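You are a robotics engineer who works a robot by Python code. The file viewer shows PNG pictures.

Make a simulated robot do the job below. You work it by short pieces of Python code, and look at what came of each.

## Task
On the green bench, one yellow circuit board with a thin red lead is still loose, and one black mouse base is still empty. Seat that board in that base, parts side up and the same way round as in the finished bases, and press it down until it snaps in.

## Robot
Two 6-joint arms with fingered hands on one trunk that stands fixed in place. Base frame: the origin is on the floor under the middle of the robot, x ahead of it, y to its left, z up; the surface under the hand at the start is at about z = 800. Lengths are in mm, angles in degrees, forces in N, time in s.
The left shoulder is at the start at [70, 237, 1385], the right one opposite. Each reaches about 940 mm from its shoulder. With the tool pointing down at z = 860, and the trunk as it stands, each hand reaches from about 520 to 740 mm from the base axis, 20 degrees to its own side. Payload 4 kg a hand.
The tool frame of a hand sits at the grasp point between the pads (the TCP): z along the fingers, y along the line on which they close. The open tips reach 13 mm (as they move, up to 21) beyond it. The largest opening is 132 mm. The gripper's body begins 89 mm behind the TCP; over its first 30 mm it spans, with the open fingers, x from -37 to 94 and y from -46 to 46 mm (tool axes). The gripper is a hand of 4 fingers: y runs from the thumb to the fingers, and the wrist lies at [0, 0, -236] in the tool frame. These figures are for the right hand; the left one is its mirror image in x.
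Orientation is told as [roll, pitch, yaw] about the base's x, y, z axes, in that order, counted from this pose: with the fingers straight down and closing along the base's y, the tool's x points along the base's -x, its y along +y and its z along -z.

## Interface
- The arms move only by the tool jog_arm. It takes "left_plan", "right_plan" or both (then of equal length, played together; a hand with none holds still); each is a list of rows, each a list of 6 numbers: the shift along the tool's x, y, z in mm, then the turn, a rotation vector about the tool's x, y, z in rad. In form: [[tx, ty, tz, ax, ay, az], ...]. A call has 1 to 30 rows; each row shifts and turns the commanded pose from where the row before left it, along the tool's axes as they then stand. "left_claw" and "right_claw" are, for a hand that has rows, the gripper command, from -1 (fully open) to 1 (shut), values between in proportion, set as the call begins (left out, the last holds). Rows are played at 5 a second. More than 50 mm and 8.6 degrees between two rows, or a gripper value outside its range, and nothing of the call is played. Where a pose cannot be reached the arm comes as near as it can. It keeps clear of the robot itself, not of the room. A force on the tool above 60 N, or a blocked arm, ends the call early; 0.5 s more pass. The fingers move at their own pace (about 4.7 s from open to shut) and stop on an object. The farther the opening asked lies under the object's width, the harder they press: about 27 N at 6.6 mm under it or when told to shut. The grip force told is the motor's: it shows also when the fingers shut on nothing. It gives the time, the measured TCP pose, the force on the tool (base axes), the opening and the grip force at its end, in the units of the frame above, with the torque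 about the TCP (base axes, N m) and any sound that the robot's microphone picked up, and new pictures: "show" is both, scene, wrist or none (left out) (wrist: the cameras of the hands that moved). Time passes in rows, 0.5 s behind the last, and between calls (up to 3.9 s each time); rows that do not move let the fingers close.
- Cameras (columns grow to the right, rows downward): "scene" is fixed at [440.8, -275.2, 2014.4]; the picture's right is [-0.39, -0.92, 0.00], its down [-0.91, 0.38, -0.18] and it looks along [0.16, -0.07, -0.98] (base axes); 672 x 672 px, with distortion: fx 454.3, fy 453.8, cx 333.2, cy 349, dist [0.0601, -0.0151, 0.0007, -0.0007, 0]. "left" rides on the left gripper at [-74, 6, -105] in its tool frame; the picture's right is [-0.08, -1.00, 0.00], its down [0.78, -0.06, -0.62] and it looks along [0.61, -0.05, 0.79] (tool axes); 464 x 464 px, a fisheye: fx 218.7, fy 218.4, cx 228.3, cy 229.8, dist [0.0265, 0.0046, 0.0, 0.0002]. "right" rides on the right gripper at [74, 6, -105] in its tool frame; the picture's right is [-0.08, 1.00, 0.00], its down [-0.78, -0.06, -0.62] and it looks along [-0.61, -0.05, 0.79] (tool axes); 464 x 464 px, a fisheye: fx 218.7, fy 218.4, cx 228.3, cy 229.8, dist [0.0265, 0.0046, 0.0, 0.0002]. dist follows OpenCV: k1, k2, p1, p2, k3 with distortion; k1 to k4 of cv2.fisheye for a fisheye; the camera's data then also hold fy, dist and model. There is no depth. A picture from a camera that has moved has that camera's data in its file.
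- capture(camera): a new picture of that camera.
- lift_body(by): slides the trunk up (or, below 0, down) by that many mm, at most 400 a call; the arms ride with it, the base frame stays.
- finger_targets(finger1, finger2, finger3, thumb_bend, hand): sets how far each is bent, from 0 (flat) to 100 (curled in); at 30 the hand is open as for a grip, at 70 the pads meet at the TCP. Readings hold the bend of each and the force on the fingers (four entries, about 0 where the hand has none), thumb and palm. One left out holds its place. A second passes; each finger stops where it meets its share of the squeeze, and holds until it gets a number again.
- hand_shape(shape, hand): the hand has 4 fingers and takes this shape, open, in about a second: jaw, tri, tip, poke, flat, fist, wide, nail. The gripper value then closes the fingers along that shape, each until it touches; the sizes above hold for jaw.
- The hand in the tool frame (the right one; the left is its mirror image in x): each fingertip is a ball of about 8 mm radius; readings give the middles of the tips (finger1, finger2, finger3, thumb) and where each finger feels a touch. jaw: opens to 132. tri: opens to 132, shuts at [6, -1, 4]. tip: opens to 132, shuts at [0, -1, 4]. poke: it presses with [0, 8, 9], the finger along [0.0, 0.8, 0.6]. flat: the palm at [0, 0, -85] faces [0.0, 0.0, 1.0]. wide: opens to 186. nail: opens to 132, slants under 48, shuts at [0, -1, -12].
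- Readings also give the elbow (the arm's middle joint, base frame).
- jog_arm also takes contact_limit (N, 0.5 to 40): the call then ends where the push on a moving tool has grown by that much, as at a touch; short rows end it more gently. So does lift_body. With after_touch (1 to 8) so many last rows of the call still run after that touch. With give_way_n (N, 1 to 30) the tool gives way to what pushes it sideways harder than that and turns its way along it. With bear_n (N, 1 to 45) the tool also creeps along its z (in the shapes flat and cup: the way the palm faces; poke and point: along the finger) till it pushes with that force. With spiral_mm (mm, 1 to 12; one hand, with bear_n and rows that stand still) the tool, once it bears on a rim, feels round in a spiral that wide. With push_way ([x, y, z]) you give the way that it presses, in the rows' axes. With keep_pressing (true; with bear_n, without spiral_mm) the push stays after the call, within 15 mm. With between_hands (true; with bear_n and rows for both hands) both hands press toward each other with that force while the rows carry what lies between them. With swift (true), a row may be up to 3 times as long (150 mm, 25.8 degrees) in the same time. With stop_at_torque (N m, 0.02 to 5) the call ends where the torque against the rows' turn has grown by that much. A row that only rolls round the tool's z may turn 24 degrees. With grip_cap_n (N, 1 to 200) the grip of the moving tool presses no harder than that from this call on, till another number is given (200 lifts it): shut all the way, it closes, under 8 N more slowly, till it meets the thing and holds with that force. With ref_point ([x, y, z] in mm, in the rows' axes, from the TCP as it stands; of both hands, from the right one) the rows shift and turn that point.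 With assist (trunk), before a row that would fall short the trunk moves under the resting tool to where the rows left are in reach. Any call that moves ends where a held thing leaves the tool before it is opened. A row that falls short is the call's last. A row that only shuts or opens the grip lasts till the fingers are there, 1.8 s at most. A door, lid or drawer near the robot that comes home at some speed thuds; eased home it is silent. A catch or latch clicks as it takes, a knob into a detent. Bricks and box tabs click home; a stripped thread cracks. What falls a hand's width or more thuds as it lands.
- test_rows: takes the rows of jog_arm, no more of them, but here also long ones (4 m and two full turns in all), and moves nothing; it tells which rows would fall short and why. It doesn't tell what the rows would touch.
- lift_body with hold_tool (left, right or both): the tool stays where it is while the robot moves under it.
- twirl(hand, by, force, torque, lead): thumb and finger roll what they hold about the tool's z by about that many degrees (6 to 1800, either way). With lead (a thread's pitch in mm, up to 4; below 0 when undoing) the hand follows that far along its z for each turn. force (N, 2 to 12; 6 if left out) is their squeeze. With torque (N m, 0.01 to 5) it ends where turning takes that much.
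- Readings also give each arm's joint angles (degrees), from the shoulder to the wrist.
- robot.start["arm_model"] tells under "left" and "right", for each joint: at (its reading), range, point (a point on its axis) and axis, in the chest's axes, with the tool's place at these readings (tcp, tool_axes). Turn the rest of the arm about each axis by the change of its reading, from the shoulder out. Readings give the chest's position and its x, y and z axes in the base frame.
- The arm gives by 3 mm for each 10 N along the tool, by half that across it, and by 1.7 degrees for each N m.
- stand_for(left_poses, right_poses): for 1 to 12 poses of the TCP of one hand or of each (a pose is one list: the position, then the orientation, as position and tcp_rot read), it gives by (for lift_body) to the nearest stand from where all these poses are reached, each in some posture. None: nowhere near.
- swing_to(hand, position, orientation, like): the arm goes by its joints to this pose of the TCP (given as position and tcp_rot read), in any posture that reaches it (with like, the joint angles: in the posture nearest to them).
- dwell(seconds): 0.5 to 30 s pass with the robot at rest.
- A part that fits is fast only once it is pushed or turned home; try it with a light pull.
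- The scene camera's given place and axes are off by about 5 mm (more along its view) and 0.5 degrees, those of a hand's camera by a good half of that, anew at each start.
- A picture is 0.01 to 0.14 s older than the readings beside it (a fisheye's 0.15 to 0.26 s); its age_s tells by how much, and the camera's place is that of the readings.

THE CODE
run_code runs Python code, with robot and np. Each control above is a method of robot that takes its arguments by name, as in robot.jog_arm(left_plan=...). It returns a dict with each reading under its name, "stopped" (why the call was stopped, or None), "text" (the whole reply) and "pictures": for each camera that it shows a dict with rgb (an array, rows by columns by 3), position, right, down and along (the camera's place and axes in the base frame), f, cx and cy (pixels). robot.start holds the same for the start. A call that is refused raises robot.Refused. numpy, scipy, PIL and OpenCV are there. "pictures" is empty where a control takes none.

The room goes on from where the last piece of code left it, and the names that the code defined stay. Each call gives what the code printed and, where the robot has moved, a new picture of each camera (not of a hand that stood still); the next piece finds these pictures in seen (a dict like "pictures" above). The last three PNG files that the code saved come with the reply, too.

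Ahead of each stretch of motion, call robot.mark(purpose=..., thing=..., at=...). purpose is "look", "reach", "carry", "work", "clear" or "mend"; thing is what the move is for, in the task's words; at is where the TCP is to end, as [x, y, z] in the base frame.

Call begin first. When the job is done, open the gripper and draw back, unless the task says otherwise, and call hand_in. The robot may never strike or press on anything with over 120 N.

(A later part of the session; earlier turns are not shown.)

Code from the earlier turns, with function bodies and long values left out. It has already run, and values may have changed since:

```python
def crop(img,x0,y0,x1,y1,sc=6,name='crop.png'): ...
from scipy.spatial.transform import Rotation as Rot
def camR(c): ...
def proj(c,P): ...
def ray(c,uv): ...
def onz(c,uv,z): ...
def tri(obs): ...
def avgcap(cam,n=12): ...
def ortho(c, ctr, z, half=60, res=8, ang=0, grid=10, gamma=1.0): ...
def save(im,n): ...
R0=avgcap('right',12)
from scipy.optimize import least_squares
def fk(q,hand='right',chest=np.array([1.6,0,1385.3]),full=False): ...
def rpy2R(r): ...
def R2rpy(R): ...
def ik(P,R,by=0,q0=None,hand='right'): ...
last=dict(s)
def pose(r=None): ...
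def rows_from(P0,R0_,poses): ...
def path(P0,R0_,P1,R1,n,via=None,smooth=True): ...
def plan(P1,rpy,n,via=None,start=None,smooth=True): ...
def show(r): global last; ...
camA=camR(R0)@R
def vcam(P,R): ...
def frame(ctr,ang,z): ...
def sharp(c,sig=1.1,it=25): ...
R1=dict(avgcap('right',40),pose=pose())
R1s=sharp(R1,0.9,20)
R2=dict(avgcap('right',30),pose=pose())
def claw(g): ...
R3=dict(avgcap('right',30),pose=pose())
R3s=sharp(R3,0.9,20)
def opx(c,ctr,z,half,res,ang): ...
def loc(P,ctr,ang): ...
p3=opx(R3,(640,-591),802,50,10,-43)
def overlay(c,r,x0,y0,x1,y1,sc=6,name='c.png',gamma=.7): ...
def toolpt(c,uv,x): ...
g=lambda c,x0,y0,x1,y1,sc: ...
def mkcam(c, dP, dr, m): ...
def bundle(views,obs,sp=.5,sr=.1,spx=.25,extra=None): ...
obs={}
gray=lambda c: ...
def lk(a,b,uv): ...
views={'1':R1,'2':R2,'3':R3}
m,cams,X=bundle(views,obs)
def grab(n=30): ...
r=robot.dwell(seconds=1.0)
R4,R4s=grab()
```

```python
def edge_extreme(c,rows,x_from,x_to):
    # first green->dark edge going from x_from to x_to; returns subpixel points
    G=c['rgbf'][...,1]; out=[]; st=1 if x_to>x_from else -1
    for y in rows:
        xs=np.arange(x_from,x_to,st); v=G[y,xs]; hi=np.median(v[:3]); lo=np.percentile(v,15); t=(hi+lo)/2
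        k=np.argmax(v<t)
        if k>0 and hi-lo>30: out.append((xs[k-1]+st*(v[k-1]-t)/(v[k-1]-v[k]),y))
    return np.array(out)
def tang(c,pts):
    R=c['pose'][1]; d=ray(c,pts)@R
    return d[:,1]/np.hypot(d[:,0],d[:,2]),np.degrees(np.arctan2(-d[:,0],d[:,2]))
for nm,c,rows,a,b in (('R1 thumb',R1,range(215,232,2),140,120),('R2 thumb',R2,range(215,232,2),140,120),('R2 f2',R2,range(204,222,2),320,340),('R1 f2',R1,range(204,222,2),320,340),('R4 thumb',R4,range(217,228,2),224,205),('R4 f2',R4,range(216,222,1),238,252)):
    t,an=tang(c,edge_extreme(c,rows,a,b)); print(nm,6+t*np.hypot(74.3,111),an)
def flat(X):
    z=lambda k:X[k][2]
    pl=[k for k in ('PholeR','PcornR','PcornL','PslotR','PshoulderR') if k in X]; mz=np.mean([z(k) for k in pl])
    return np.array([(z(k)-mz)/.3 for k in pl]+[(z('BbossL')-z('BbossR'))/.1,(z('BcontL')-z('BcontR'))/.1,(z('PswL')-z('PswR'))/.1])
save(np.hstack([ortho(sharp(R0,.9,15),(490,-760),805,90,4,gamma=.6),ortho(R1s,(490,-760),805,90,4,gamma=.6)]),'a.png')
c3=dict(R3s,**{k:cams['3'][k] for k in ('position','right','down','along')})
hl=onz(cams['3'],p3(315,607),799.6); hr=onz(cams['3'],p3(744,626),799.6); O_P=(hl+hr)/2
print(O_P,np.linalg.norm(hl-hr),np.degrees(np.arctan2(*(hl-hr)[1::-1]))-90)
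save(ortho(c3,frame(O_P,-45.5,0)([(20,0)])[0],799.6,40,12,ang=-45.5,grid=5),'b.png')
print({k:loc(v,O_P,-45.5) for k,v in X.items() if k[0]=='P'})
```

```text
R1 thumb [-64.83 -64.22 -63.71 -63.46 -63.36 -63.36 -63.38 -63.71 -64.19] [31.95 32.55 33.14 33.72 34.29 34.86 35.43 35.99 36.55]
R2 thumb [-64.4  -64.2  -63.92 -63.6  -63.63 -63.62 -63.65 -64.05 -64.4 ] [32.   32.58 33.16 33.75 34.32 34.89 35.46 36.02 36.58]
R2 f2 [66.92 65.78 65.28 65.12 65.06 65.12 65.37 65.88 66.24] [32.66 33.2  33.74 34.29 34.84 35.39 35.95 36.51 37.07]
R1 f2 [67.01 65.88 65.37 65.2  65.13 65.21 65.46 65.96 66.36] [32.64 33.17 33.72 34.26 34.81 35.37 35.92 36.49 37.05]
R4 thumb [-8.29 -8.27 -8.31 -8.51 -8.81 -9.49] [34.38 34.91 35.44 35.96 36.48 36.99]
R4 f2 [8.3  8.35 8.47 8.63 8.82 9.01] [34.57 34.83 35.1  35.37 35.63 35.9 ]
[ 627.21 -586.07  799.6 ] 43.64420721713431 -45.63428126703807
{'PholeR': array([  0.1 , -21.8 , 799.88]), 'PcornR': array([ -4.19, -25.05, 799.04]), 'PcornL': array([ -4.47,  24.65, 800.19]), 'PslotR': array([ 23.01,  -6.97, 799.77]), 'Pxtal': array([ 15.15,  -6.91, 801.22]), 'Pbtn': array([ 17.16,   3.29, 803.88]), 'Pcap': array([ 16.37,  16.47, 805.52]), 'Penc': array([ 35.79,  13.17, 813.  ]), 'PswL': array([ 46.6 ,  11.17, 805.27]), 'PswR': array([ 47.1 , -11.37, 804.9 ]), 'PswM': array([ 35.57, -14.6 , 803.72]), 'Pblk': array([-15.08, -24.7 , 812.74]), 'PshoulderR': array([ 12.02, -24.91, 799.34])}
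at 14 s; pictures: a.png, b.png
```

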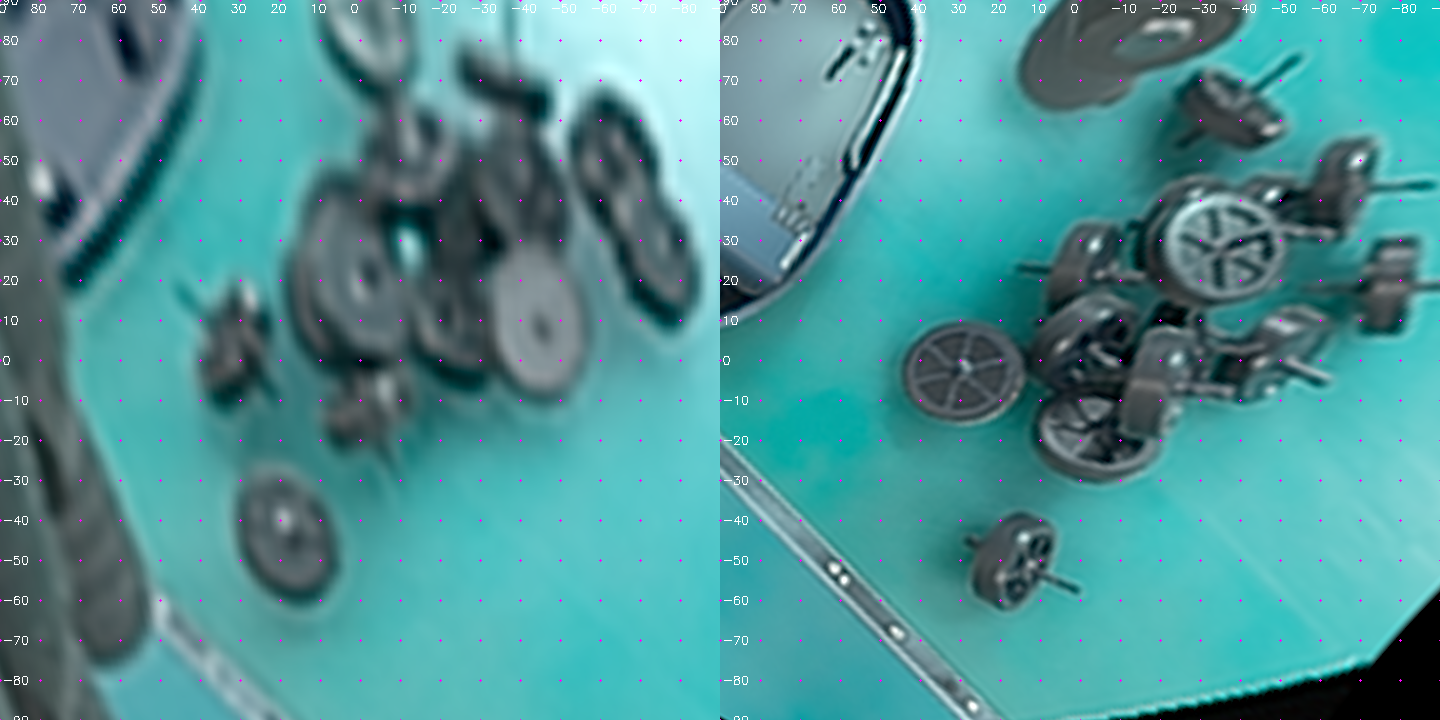

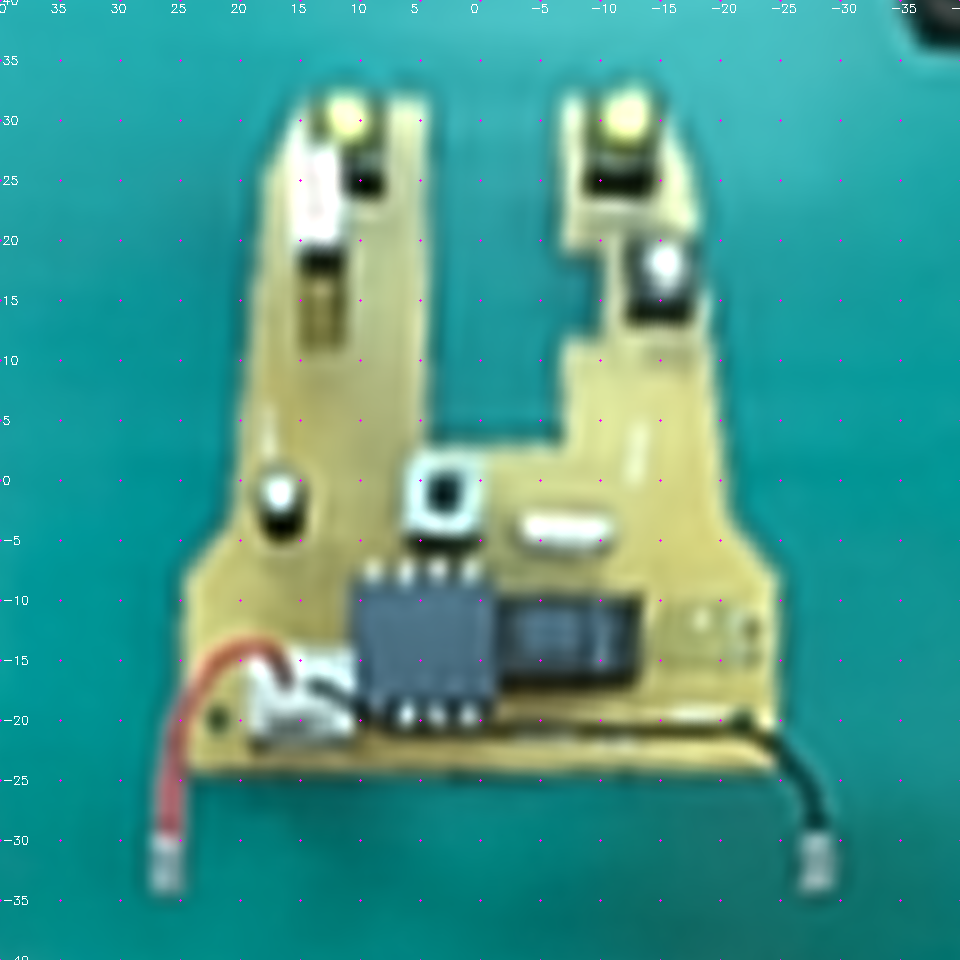

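```python
def bundle(views,obs,sp=.45,sr=.08,spx=.25,extra=None,verbose=True):
    names=list(obs); vn=list(views)
    X0=np.array([tri([(views[v],uv) for v,uv in obs[n].items()])[0] for n in names])
    def unpack(x):
        m=x[:6]; cams={v:mkcam(views[v],x[6+6*i:9+6*i],x[9+6*i:12+6*i],m) for i,v in enumerate(vn)}
        return m,cams,x[6+6*len(vn):].reshape(-1,3)
    I={v:[i for i,n in enumerate(names) if v in obs[n]] for v in vn}; U={v:np.array([obs[names[i]][v] for i in I[v]]) for v in vn}
    q0=camA@(np.array([0,0,4.])-np.array([74.3,6,-106.4]))
    def f(x):
        m,cams,X=unpack(x); res=[m[:3]/2.,m[3:]/np.radians(.25)]
        q=Rot.from_rotvec(m[3:]).apply(q0-m[:3]); res.append((q-q0-np.array([.4,1.5,1.1]))/np.array([.5,.8,1.]))
        for i,v in enumerate(vn):
            res+= [x[6+6*i:9+6*i]/sp,x[9+6*i:12+6*i]/np.radians(sr),((proj(cams[v],X[I[v]])-U[v])/spx).ravel()]
        if extra: res.append(extra(dict(zip(names,X))))
        return np.concatenate(res)
    r=least_squares(f,np.r_[np.zeros(6+6*len(vn)),X0.ravel()],loss='soft_l1',f_scale=2,x_scale='jac')
    m,cams,X=unpack(r.x)
    print('mount',m[:3],np.degrees(m[3:]),'cost',r.cost, 'dP',r.x[6:6+6*len(vn)].reshape(-1,6)[:,:3])
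    return m,cams,dict(zip(names,X))
for k in ('BbossL','BbossR','Btabfront','BcontL','BcontR','s1','Pxtal','Pbtn','Pcap','Pblk'): obs[k]['4']=lk(R3,R4,obs[k]['3'])
print({k:obs[k]['4']-obs[k]['3'] for k in obs if '4' in obs[k]})
views['4']=R4
m,cams,X=bundle(views,obs,extra=flat)
for k,v in X.items(): print(k,v)
```

```text
{'BbossL': array([-0.7 , -0.33]), 'BbossR': array([-0.63, -0.36]), 'Btabfront': array([-0.68, -0.05]), 'BcontL': array([-0.63, -0.31]), 'BcontR': array([-0.52, -0.07]), 's1': array([-0.53, -0.45]), 'Pxtal': array([-0.39, -0.16]), 'Pbtn': array([-0.31, -0.3 ]), 'Pcap': array([-0.19, -0.37]), 'Pblk': array([-0.61, -0.83])}
mount [-0.11 -0.8  -1.02] [-0.32  0.23 -0.1 ] cost 20.569437387885603 dP [[ 0.39 -0.14  0.22]
 [-0.15 -0.13 -0.08]
 [-0.5   0.43  0.29]
 [ 0.24 -0.12 -0.46]]
BbossL [ 521.4  -642.99  806.84]
BbossR [ 504.77 -666.3   806.83]
Brect [ 511.14 -653.06  808.34]
Btabrear [ 503.32 -647.73  807.56]
Btabfront [ 583.68 -704.74  808.68]
BcontL [ 541.62 -644.4   816.19]
BcontR [ 513.04 -684.95  816.2 ]
BpinRbase [ 526.71 -691.17  804.17]
BpegLbase [ 580.9  -685.51  801.02]
Bpostbase [ 560.63 -699.35  800.17]
Bposttop1 [ 561.62 -700.08  815.27]
Bposttop2 [ 565.41 -702.8   815.86]
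BpadRfront [ 538.67 -695.94  802.9 ]
s1 [ 522.22 -614.37  797.41]
s2 [ 519.08 -617.68  797.32]
PholeR [ 612.06 -599.79  799.4 ]
PcornR [ 606.62 -598.91  799.11]
PcornL [ 642.29 -563.86  799.46]
PslotR [ 638.79 -605.78  799.35]
Pxtal [ 633.3  -600.11  800.93]
Pbtn [ 642.02 -594.34  803.52]
Pcap [ 650.96 -584.52  805.13]
Penc [ 662.2  -600.77  812.68]
PswL [ 668.47 -609.99  804.69]
PswR [ 652.47 -626.08  804.68]
PswM [ 642.12 -620.12  803.39]
Pblk [ 599.23 -590.89  812.57]
PshoulderR [ 618.13 -610.44  799.21]
at 14 s; pictures: none, as the robot has not moved
```

```python
robot.mark(purpose='reach',thing='loose yellow circuit board',at=[662.2,-600.8,813])
r=robot.jog_arm(right_plan=plan([662.2,-600.8,813],[1.5,0,-45.6],9,via=[[662,-600.8,834]])+[[0]*6],contact_limit=3,grip_cap_n=12); show(r)
R5,R5s=grab()
overlay(R5s,last,160,110,290,250,8,'c.png',.6)
```

```text
time: 16.5
right_position: [661.5, -600.7, 814.6]
right_tcp_rot: [1.5, 0.0, -45.8]
right_wrist_force: [0.5, 1.1, 2.4]
right_wrist_torque: [-0.04, 0.01, -0.01]
right_finger_gap: 106.9
right_gripper_force: 0.8
right_shape: fingers
right_bend: [2.0, 65.0, 2.0, 65.0]
right_finger forces: [0.0, 0.1, 0.1, 0.0, 2.0, 0.1]
right_fingertips: [[22.1, 101.4, -11.0], [0.2, 15.8, 4.3], [-23.2, 100.5, -11.3], [0.4, -18.2, 4.8]]
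right_touch: [-, -, -, [-0.7, -19.3, 15.0]]
right_joint angles: [71.2, 31.9, 0.0, 13.7, 11.3, -87.4, -75.2]
right_elbow: [368.7, -426.7, 1096.9]
right joints allow a turn about the tool's z of: [240.0, -90.0]
trunk travel left (down, up): [-647.0, 293.0]
chest position: [0.0, 0.7, 1164.7]
chest axes: [[1.0, 0.0002, -0.0003], [-0.0002, 1.0, -0.0002], [0.0003, 0.0002, 1.0]]
stopped in row 10 (right hand): the force on the tool changed by as much as was asked; the commanded pose now lies on the row's line, as far along as the tool got
cam [ 613.  -545.   921.9] [  73.74    6.87 -107.16]
at 17 s; pictures: scene, right, c.png
```

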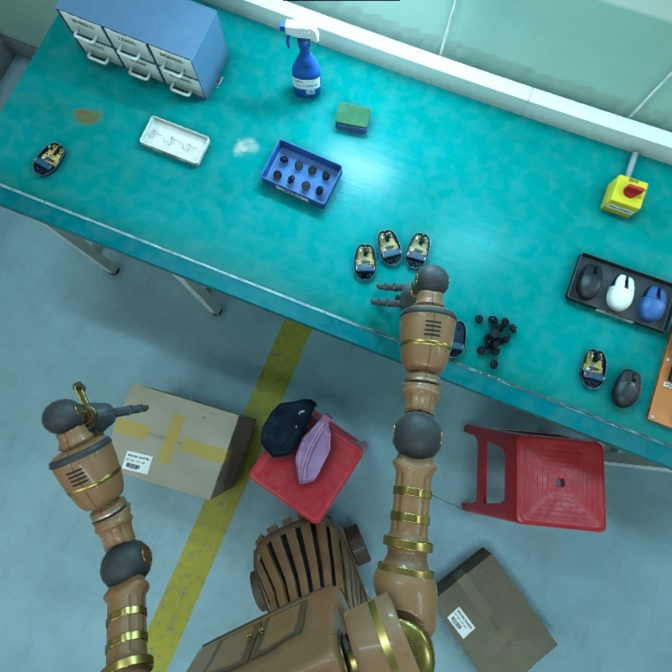

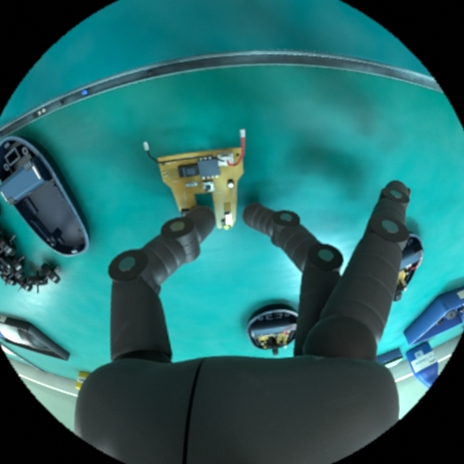

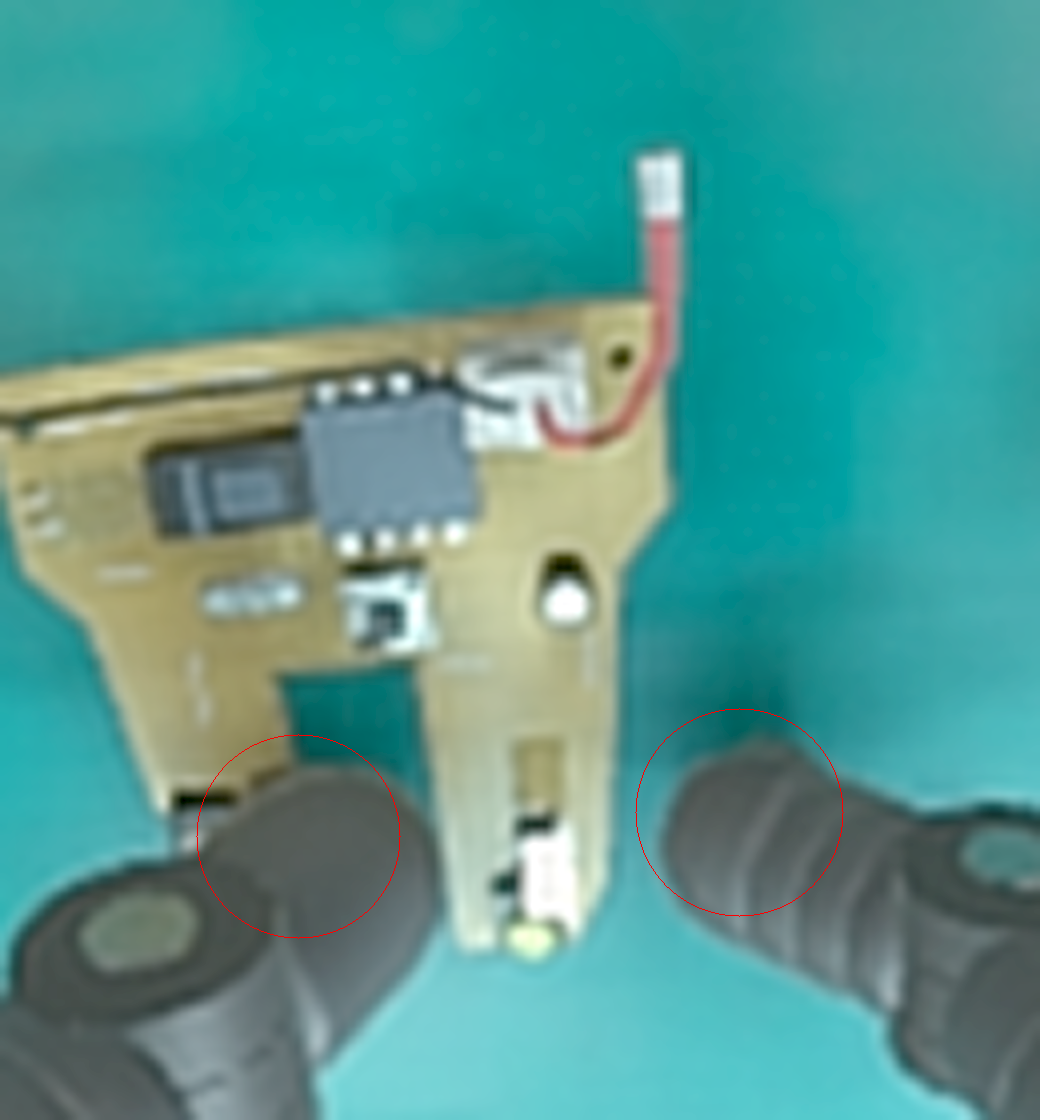

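```python
cp=lambda x0,y0,sc:(lambda x,y:np.array([x0+x/sc-.5,y0+y/sc-.5]))
c5=cp(160,110,8)
obs['PholeL']={'3':p3(315,607),'5':c5(621,358)}
for k,p in {'Pxtal':(253,596),'Pbtn':(386,621),'Pcap':(566,604),'PslotR':(277,678),'PswL':(534,938)}.items(): obs[k]['5']=c5(*p)
c5c=mkcam(R5s,np.zeros(3),np.zeros(3),m)
for k in obs:
    if '5' in obs[k] and k in X: print(k,proj(c5c,X[k])-obs[k]['5'])
O_P=(onz(cams['3'],p3(315,607),799.3)+onz(cams['3'],p3(744,626),799.3))/2
save(ortho(c5c,frame(O_P,-45.6,0)([(20,0)])[0],799.3,40,12,ang=-45.6,grid=5),'a.png')
save(ortho(c5c,(543,-673),807,65,8,ang=-34,gamma=.6),'b.png')
print((proj(c5c,X['Penc'])+.5-[160,110])*8)
print(loc(onz(c5c,c5(538,740),799.3),O_P,-45.6),[loc(onz(c5c,c5(545,830),z),O_P,-45.6) for z in (811,812,813,814)])
```

```text
PslotR [-0.22 -1.4 ]
Pxtal [ 0.46 -1.23]
Pbtn [ 0.66 -1.34]
Pcap [ 0.2  -1.22]
PswL [-0.15 -1.36]
[547.25 871.91]
[ 32.1   13.14 799.3 ] [array([ 33.22,  13.34, 811.  ]), array([ 32.56,  13.38, 812.  ]), array([ 31.91,  13.41, 813.  ]), array([ 31.25,  13.45, 814.  ])]
at 17 s; pictures: a.png, b.png
```

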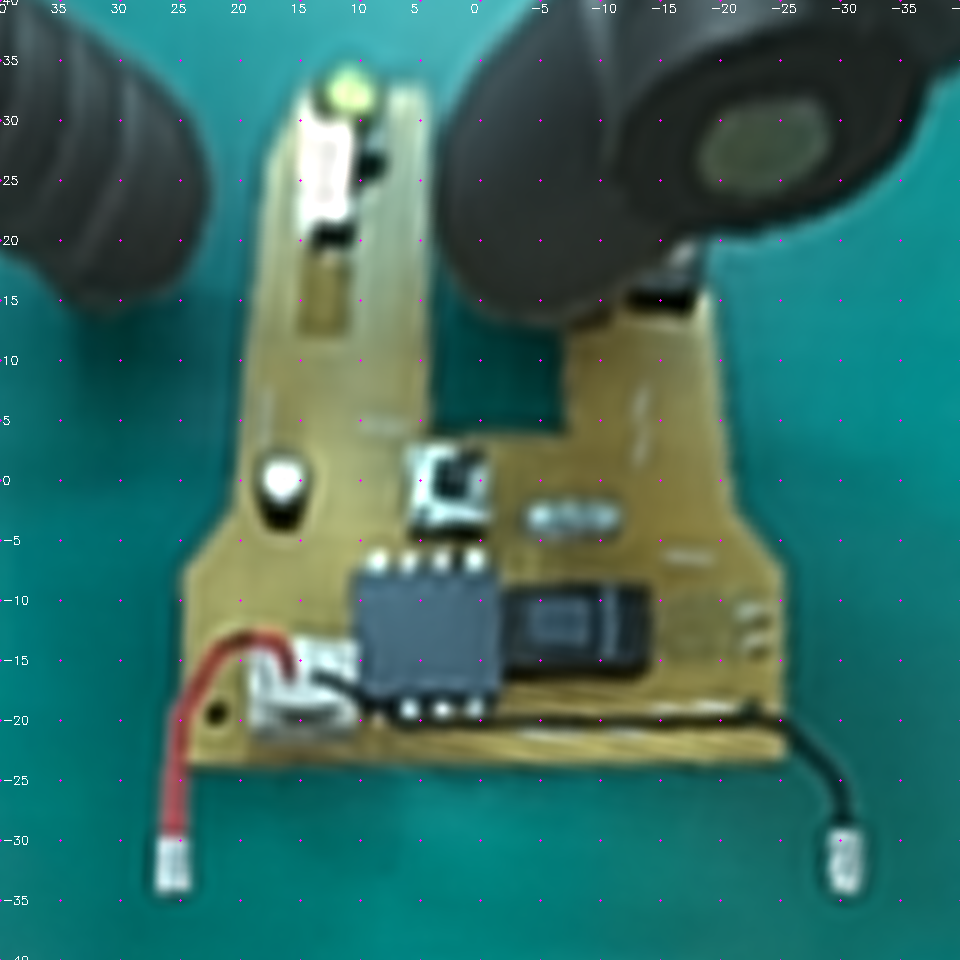

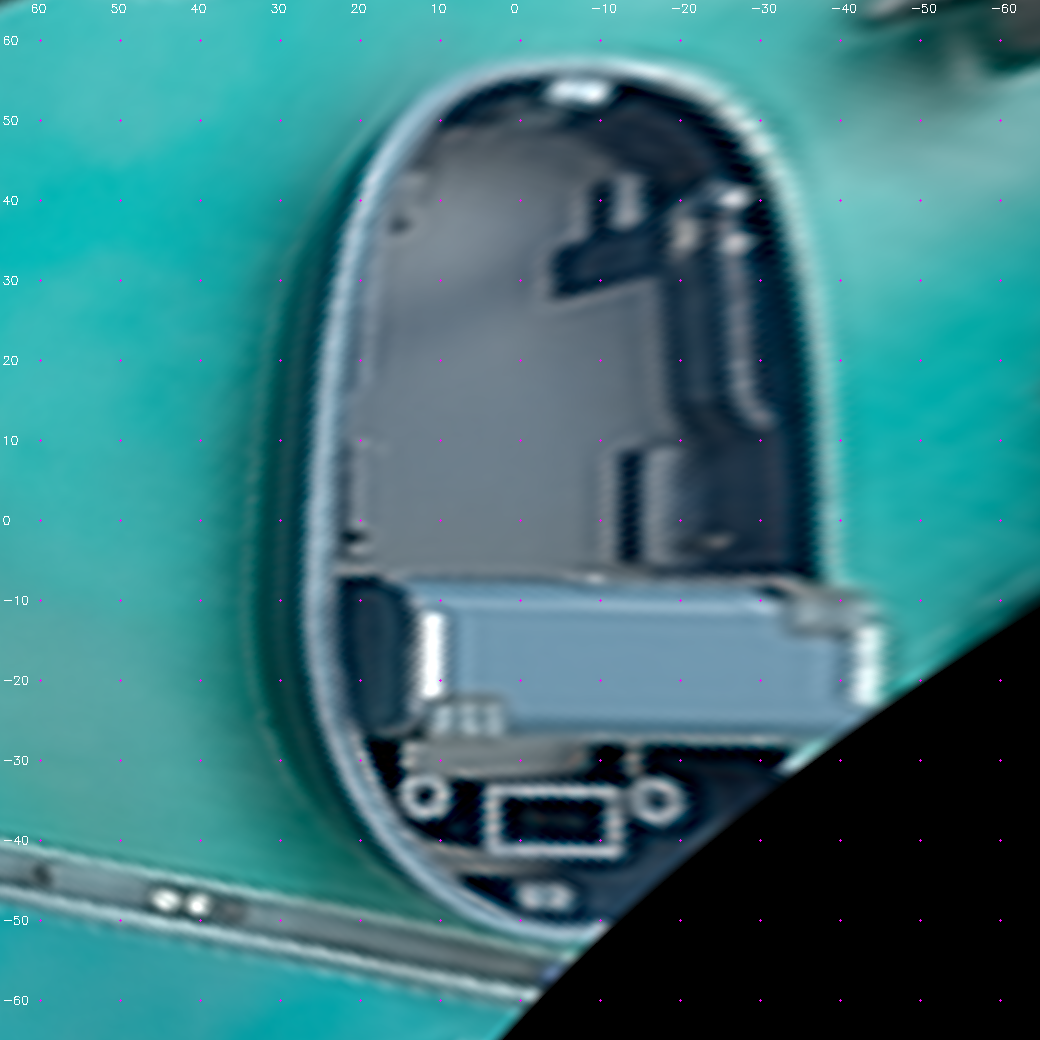

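```python
b5=opx(c5c,(543,-673),807,65,8,-34)
for k,p in {'BbossL':(425,796),'BbossR':(657,801),'Brect':(554,821),'Btabrear':(546,896),'Btabfront':(580,92),'BcontL':(433,654),'BcontR':(868,663),'Bposttop1':(736,242),'Bposttop2':(733,197),'s1':(166,900),'s2':(199,904),'BpegLbase':(400,225)}.items(): obs[k]['5']=b5(*p)
views['5']=R5
r=robot.jog_arm(right_plan=[[0,0,-0.7,0,0,0]]); show(r)
r=robot.finger_targets(finger2=71,thumb_bend=71,hand='right'); show(r)
R6,R6s=grab()
overlay(R6s,last,140,110,290,250,8,'c.png',.6)
```

```text
time: 17.2
right_position: [661.2, -600.6, 815.7]
right_tcp_rot: [1.5, 0.1, -45.8]
right_wrist_force: [0.4, 0.2, 0.0]
right_wrist_torque: [0.01, -0.01, 0.04]
right_finger_gap: 108.0
right_gripper_force: 0.1
right_shape: fingers
right_bend: [2.0, 65.0, 2.0, 64.0]
right_finger forces: [0.1, 0.1, 0.1, 0.1, 0.6, 0.0]
right_fingertips: [[22.1, 101.4, -11.0], [0.2, 15.8, 4.3], [-23.2, 100.5, -11.3], [-0.3, -18.6, 2.8]]
right_touch: [-, -, -, [-2.2, -22.8, 12.7]]
right_joint angles: [70.6, 32.0, 0.0, 14.8, 11.7, -88.0, -75.1]
right_elbow: [365.6, -428.6, 1091.7]
right joints allow a turn about the tool's z of: [240.0, -90.0]
trunk travel left (down, up): [-647.0, 293.0]
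chest position: [0.1, 0.5, 1164.7]
chest axes: [[1.0, 0.0002, -0.0003], [-0.0002, 1.0, 0.0001], [0.0003, -0.0001, 1.0]]
time: 18.1
right_position: [660.5, -600.1, 816.7]
right_tcp_rot: [1.4, 0.0, -45.8]
right_wrist_force: [-1.8, -1.4, 3.9]
right_mean force: [-0.5, -0.5, 2.89]
right_wrist_torque: [-0.06, 0.09, 0.0]
right_finger_gap: 106.7
right_gripper_force: 1.4
right_shape: fingers
right_bend: [2.0, 71.0, 2.0, 68.0]
right_finger forces: [0.1, 0.1, 0.0, 0.1, 3.4, 0.0]
right_fingertips: [[22.1, 101.4, -11.0], [-0.1, 6.1, 3.7], [-23.2, 100.5, -11.3], [0.0, -17.2, 5.9]]
right_touch: [-, -, -, [-2.2, -20.4, 16.4]]
right_joint angles: [70.4, 32.0, 0.0, 15.4, 11.6, -88.4, -74.9]
right_elbow: [365.5, -427.2, 1091.0]
trunk travel left (down, up): [-647.0, 293.0]
chest position: [-0.4, 0.7, 1164.7]
chest axes: [[1.0, 0.0002, 0.0002], [-0.0002, 1.0, -0.0001], [-0.0002, 0.0001, 1.0]]
cam [ 611.4 -546.1  922.7] [  72.94    5.04 -105.91]
at 18 s; pictures: scene, c.png
```

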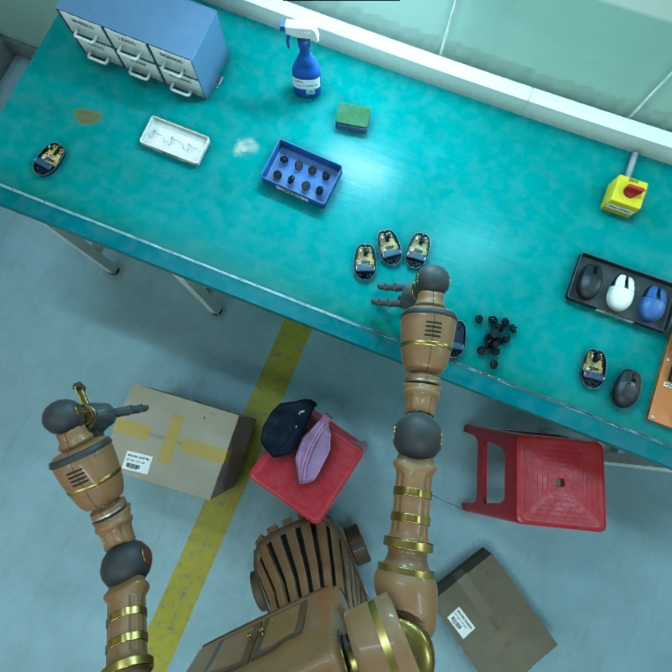

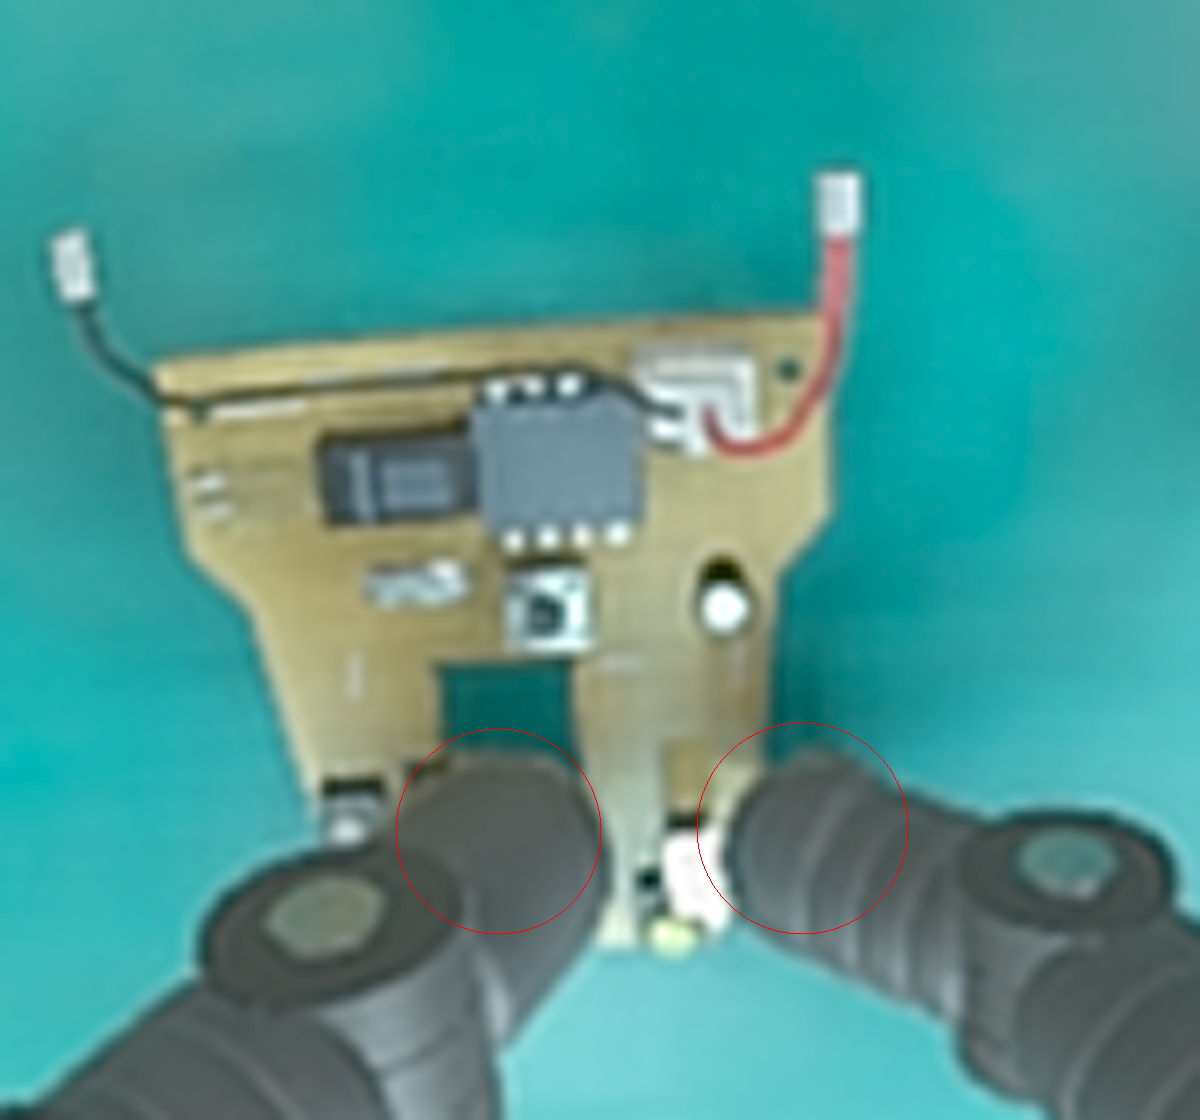

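```python
r=robot.dwell(seconds=0.5); show(r)
R6,R6s=grab()
overlay(R6s,last,140,110,290,250,8,'c.png',.6)
```

```text
time: 18.6
right_position: [660.5, -600.1, 816.7]
right_tcp_rot: [1.3, 0.0, -45.8]
right_wrist_force: [-1.8, -1.1, 4.0]
right_mean force: [-1.55, -1.11, 3.44]
right_wrist_torque: [-0.07, 0.08, -0.02]
right_finger_gap: 106.8
right_gripper_force: 2.2
right_shape: fingers
right_bend: [2.0, 71.0, 1.0, 68.0]
right_finger forces: [0.1, 0.0, 0.0, 0.0, 3.4, 0.1]
right_fingertips: [[22.1, 101.4, -11.0], [-0.1, 6.1, 3.7], [-23.2, 100.5, -11.3], [0.0, -17.2, 5.9]]
right_touch: [-, -, -, [-1.9, -19.4, 16.6]]
right_joint angles: [70.4, 32.0, 0.0, 15.4, 11.6, -88.4, -74.9]
right_elbow: [365.5, -427.2, 1091.0]
trunk travel left (down, up): [-647.0, 293.0]
chest position: [-0.4, 0.7, 1164.7]
chest axes: [[1.0, 0.0002, 0.0002], [-0.0002, 1.0, -0.0001], [-0.0002, 0.0001, 1.0]]
cam [ 611.4 -546.1  922.8] [  72.94    4.85 -106.02]
at 19 s; pictures: scene, c.png
```

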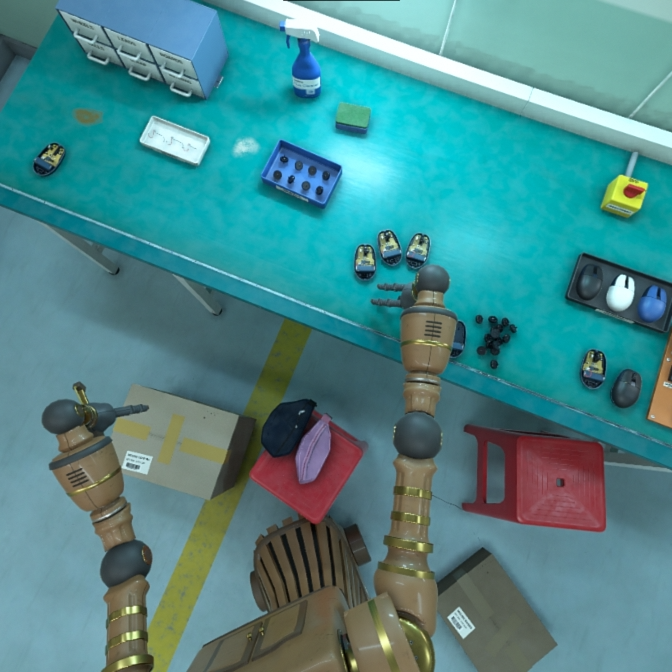

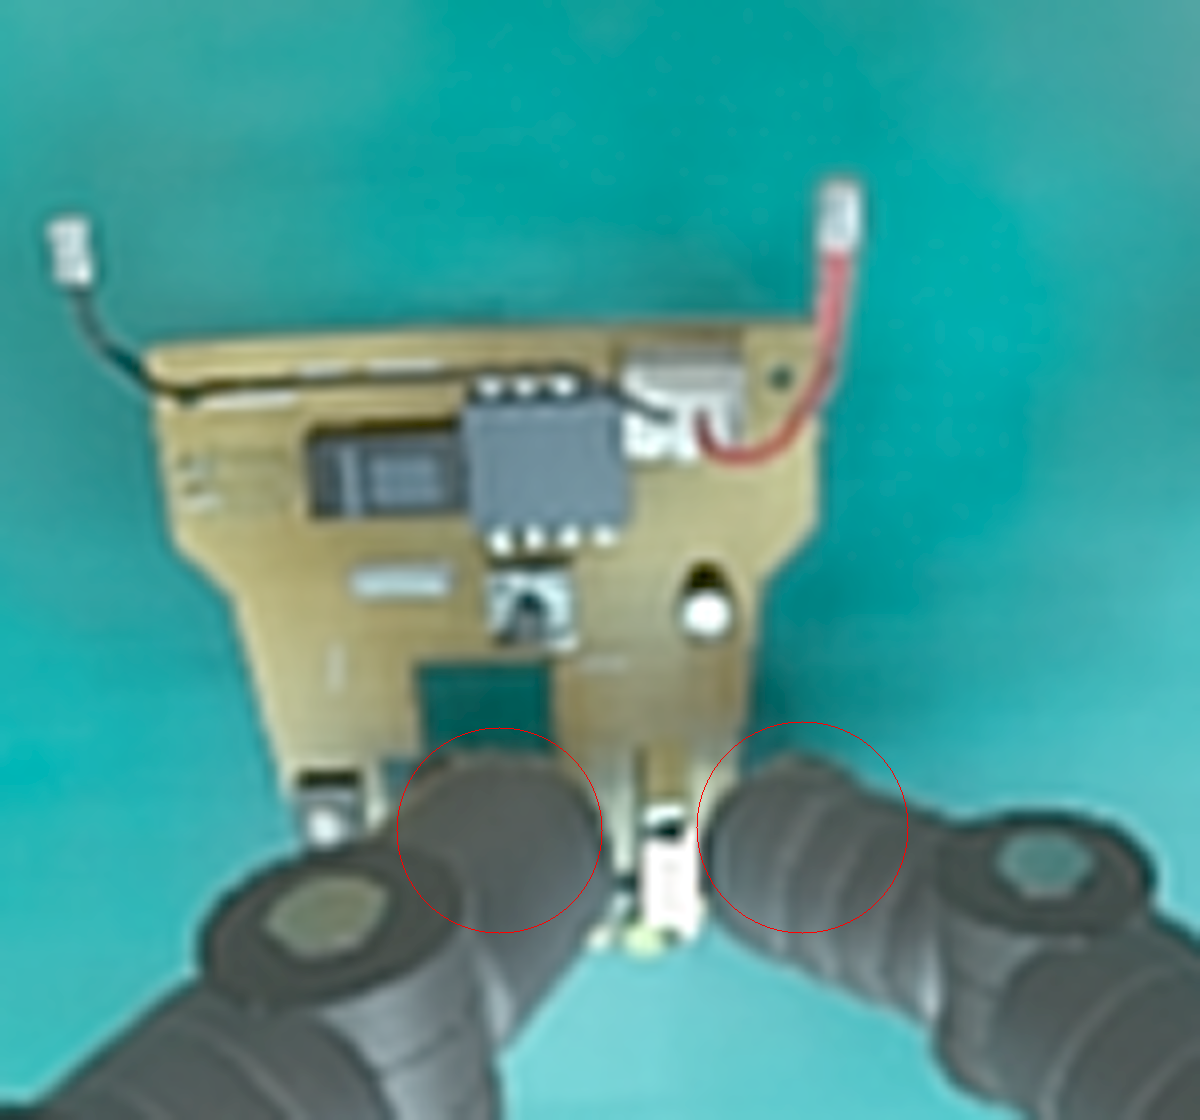

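```python
robot.mark(purpose='mend',thing='loose yellow circuit board',at=[660.8,-600.3,815.2])
r=robot.finger_targets(finger2=67,thumb_bend=68.5,hand='right'); show(r)
# tool x points backwards: +ax about tool x is a negative roll
r=robot.jog_arm(right_plan=[[0,0,-1.2,float(np.radians(1.4)),0,0],[0]*6,[0]*6,[0,0,0.8,0,0,0],[0,0,0.8,0,0,0]]); show(r)
R7,R7s=grab()
overlay(R7s,last,140,110,290,250,8,'c.png',.6)
```

```text
time: 19.9
right_position: [661.4, -600.1, 814.0]
right_tcp_rot: [1.6, 0.2, -45.7]
right_wrist_force: [-0.2, 0.6, -0.4]
right_mean force: [-0.32, -0.28, 0.59]
right_wrist_torque: [-0.04, 0.0, -0.03]
right_finger_gap: 103.2
right_gripper_force: 0.0
right_shape: fingers
right_bend: [1.0, 67.0, 1.0, 67.0]
right_finger forces: [0.0, 0.1, 0.0, 0.0, 0.1, 0.1]
right_fingertips: [[22.1, 101.4, -11.0], [-0.1, 14.3, 4.6], [-23.2, 100.5, -11.3], [0.0, -13.8, 2.6]]
right_joint angles: [70.3, 32.0, 0.0, 15.3, 11.8, -88.2, -74.9]
right_elbow: [365.2, -425.1, 1092.7]
trunk travel left (down, up): [-647.0, 293.0]
chest position: [0.1, 0.5, 1164.7]
chest axes: [[1.0, 0.0002, -0.0003], [-0.0002, 1.0, 0.0], [0.0003, 0.0, 1.0]]
time: 21.4
right_position: [659.8, -600.3, 815.3]
right_tcp_rot: [0.1, 0.0, -45.8]
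right_wrist_force: [0.2, -0.5, 0.0]
right_wrist_torque: [0.01, 0.0, 0.04]
right_finger_gap: 102.1
right_gripper_force: 0.1
right_shape: fingers
right_bend: [1.0, 67.0, 1.0, 68.0]
right_finger forces: [0.1, 0.0, 0.0, 0.1, 0.0, 0.0]
right_fingertips: [[22.1, 101.4, -11.0], [0.4, 12.5, 5.1], [-23.2, 100.5, -11.3], [-0.5, -13.3, 3.9]]
right_joint angles: [70.3, 31.5, 0.0, 15.6, 10.2, -88.7, -74.4]
right_elbow: [368.6, -421.2, 1092.8]
right joints allow a turn about the tool's z of: [0.0, 0.0]
trunk travel left (down, up): [-647.0, 293.0]
chest position: [0.2, 0.5, 1164.5]
chest axes: [[1.0, 0.0002, -0.0004], [-0.0002, 1.0, 0.0001], [0.0004, -0.0001, 1.0]]
cam [ 613.8 -542.6  921.6] [  73.44    7.43 -106.29]
at 21 s; pictures: scene, right, c.png
```

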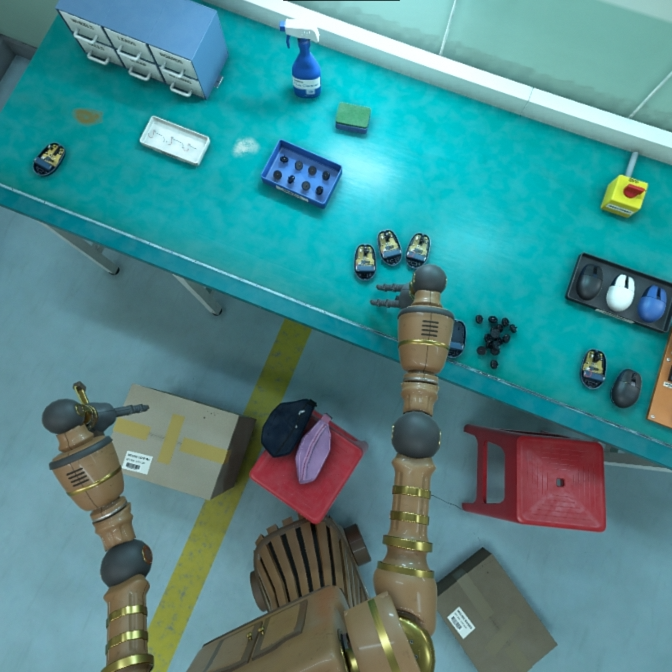

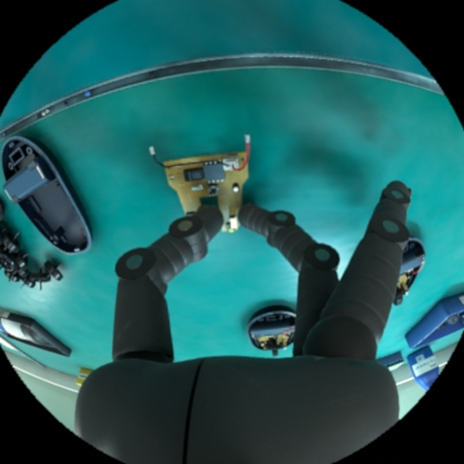

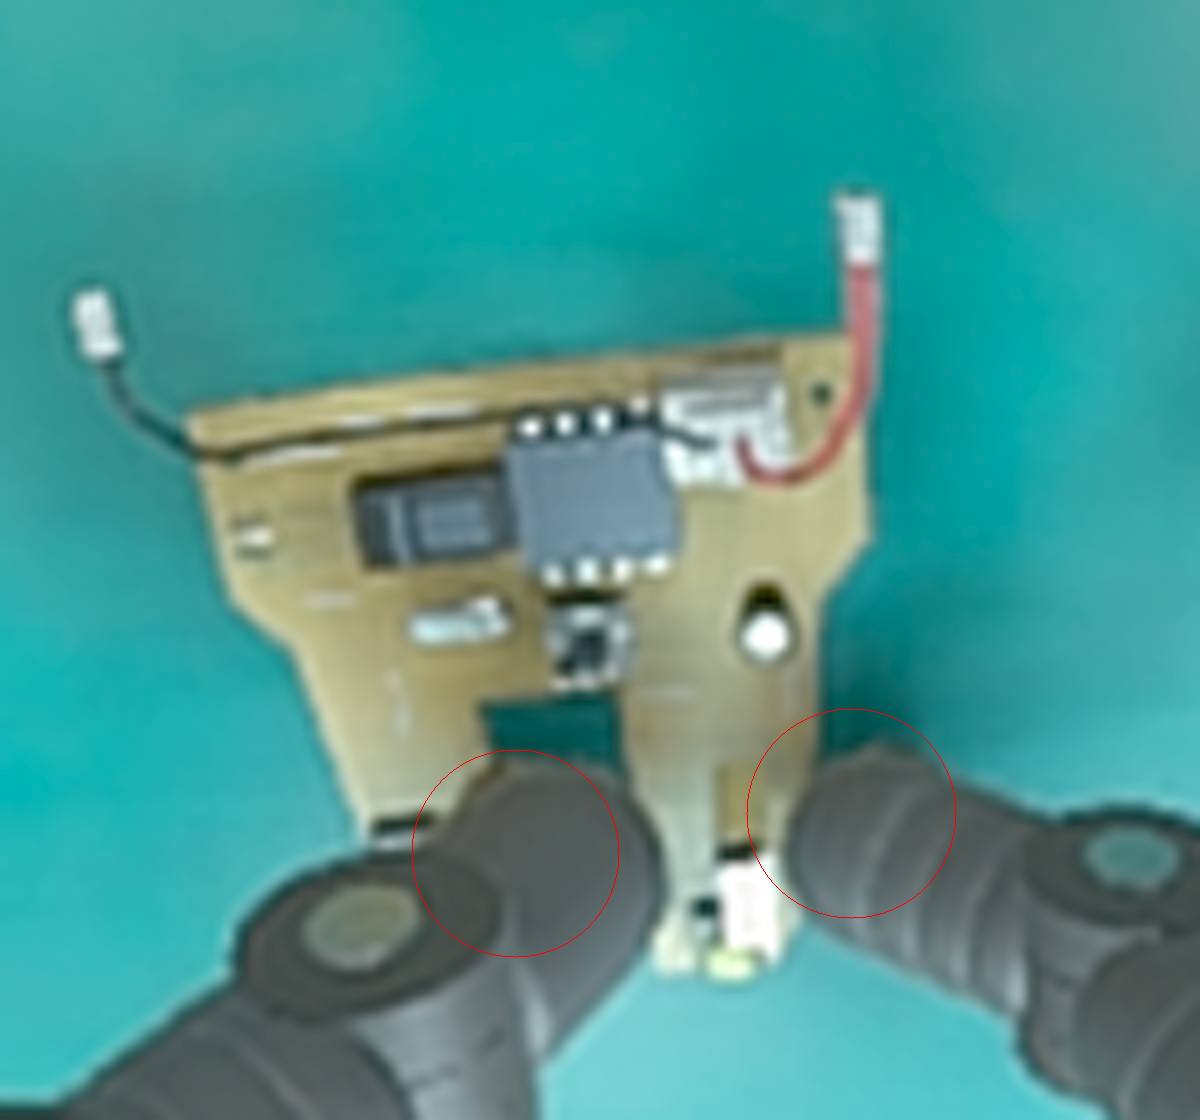

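```python
robot.mark(purpose='reach',thing='loose yellow circuit board',at=[662.3,-599.6,815.0])
r=robot.jog_arm(right_plan=[[-0.6,1.1,0.1,0,float(np.radians(-0.6)),0]]*2); show(r)
R8,R8s=grab()
overlay(R8s,last,140,110,290,250,8,'b.png',.6)
```

```text
time: 22.3
right_position: [664.9, -599.4, 814.9]
right_tcp_rot: [0.3, -1.1, -45.8]
right_wrist_force: [-0.2, 0.1, 0.9]
right_wrist_torque: [-0.02, 0.04, 0.02]
right_finger_gap: 102.4
right_gripper_force: 0.6
right_shape: fingers
right_bend: [1.0, 67.0, 1.0, 68.0]
right_finger forces: [0.0, 0.0, 0.0, 0.0, 1.3, 0.0]
right_fingertips: [[22.1, 101.4, -11.0], [0.4, 12.5, 5.1], [-23.2, 100.5, -11.3], [0.1, -13.3, 2.2]]
right_touch: [-, -, -, [5.2, -14.7, 15.4]]
right_joint angles: [67.8, 31.4, 0.0, 19.8, 11.3, -89.5, -73.5]
right_elbow: [365.1, -424.3, 1079.1]
right joints allow a turn about the tool's z of: [240.0, -90.0]
trunk travel left (down, up): [-647.0, 293.0]
chest position: [-0.1, 0.2, 1164.6]
chest axes: [[1.0, 0.0002, -0.0002], [-0.0002, 1.0, 0.0004], [0.0002, -0.0004, 1.0]]
cam [ 614.5 -541.   919. ] [  74.99    5.13 -105.53]
at 22 s; pictures: scene, right, b.png
```

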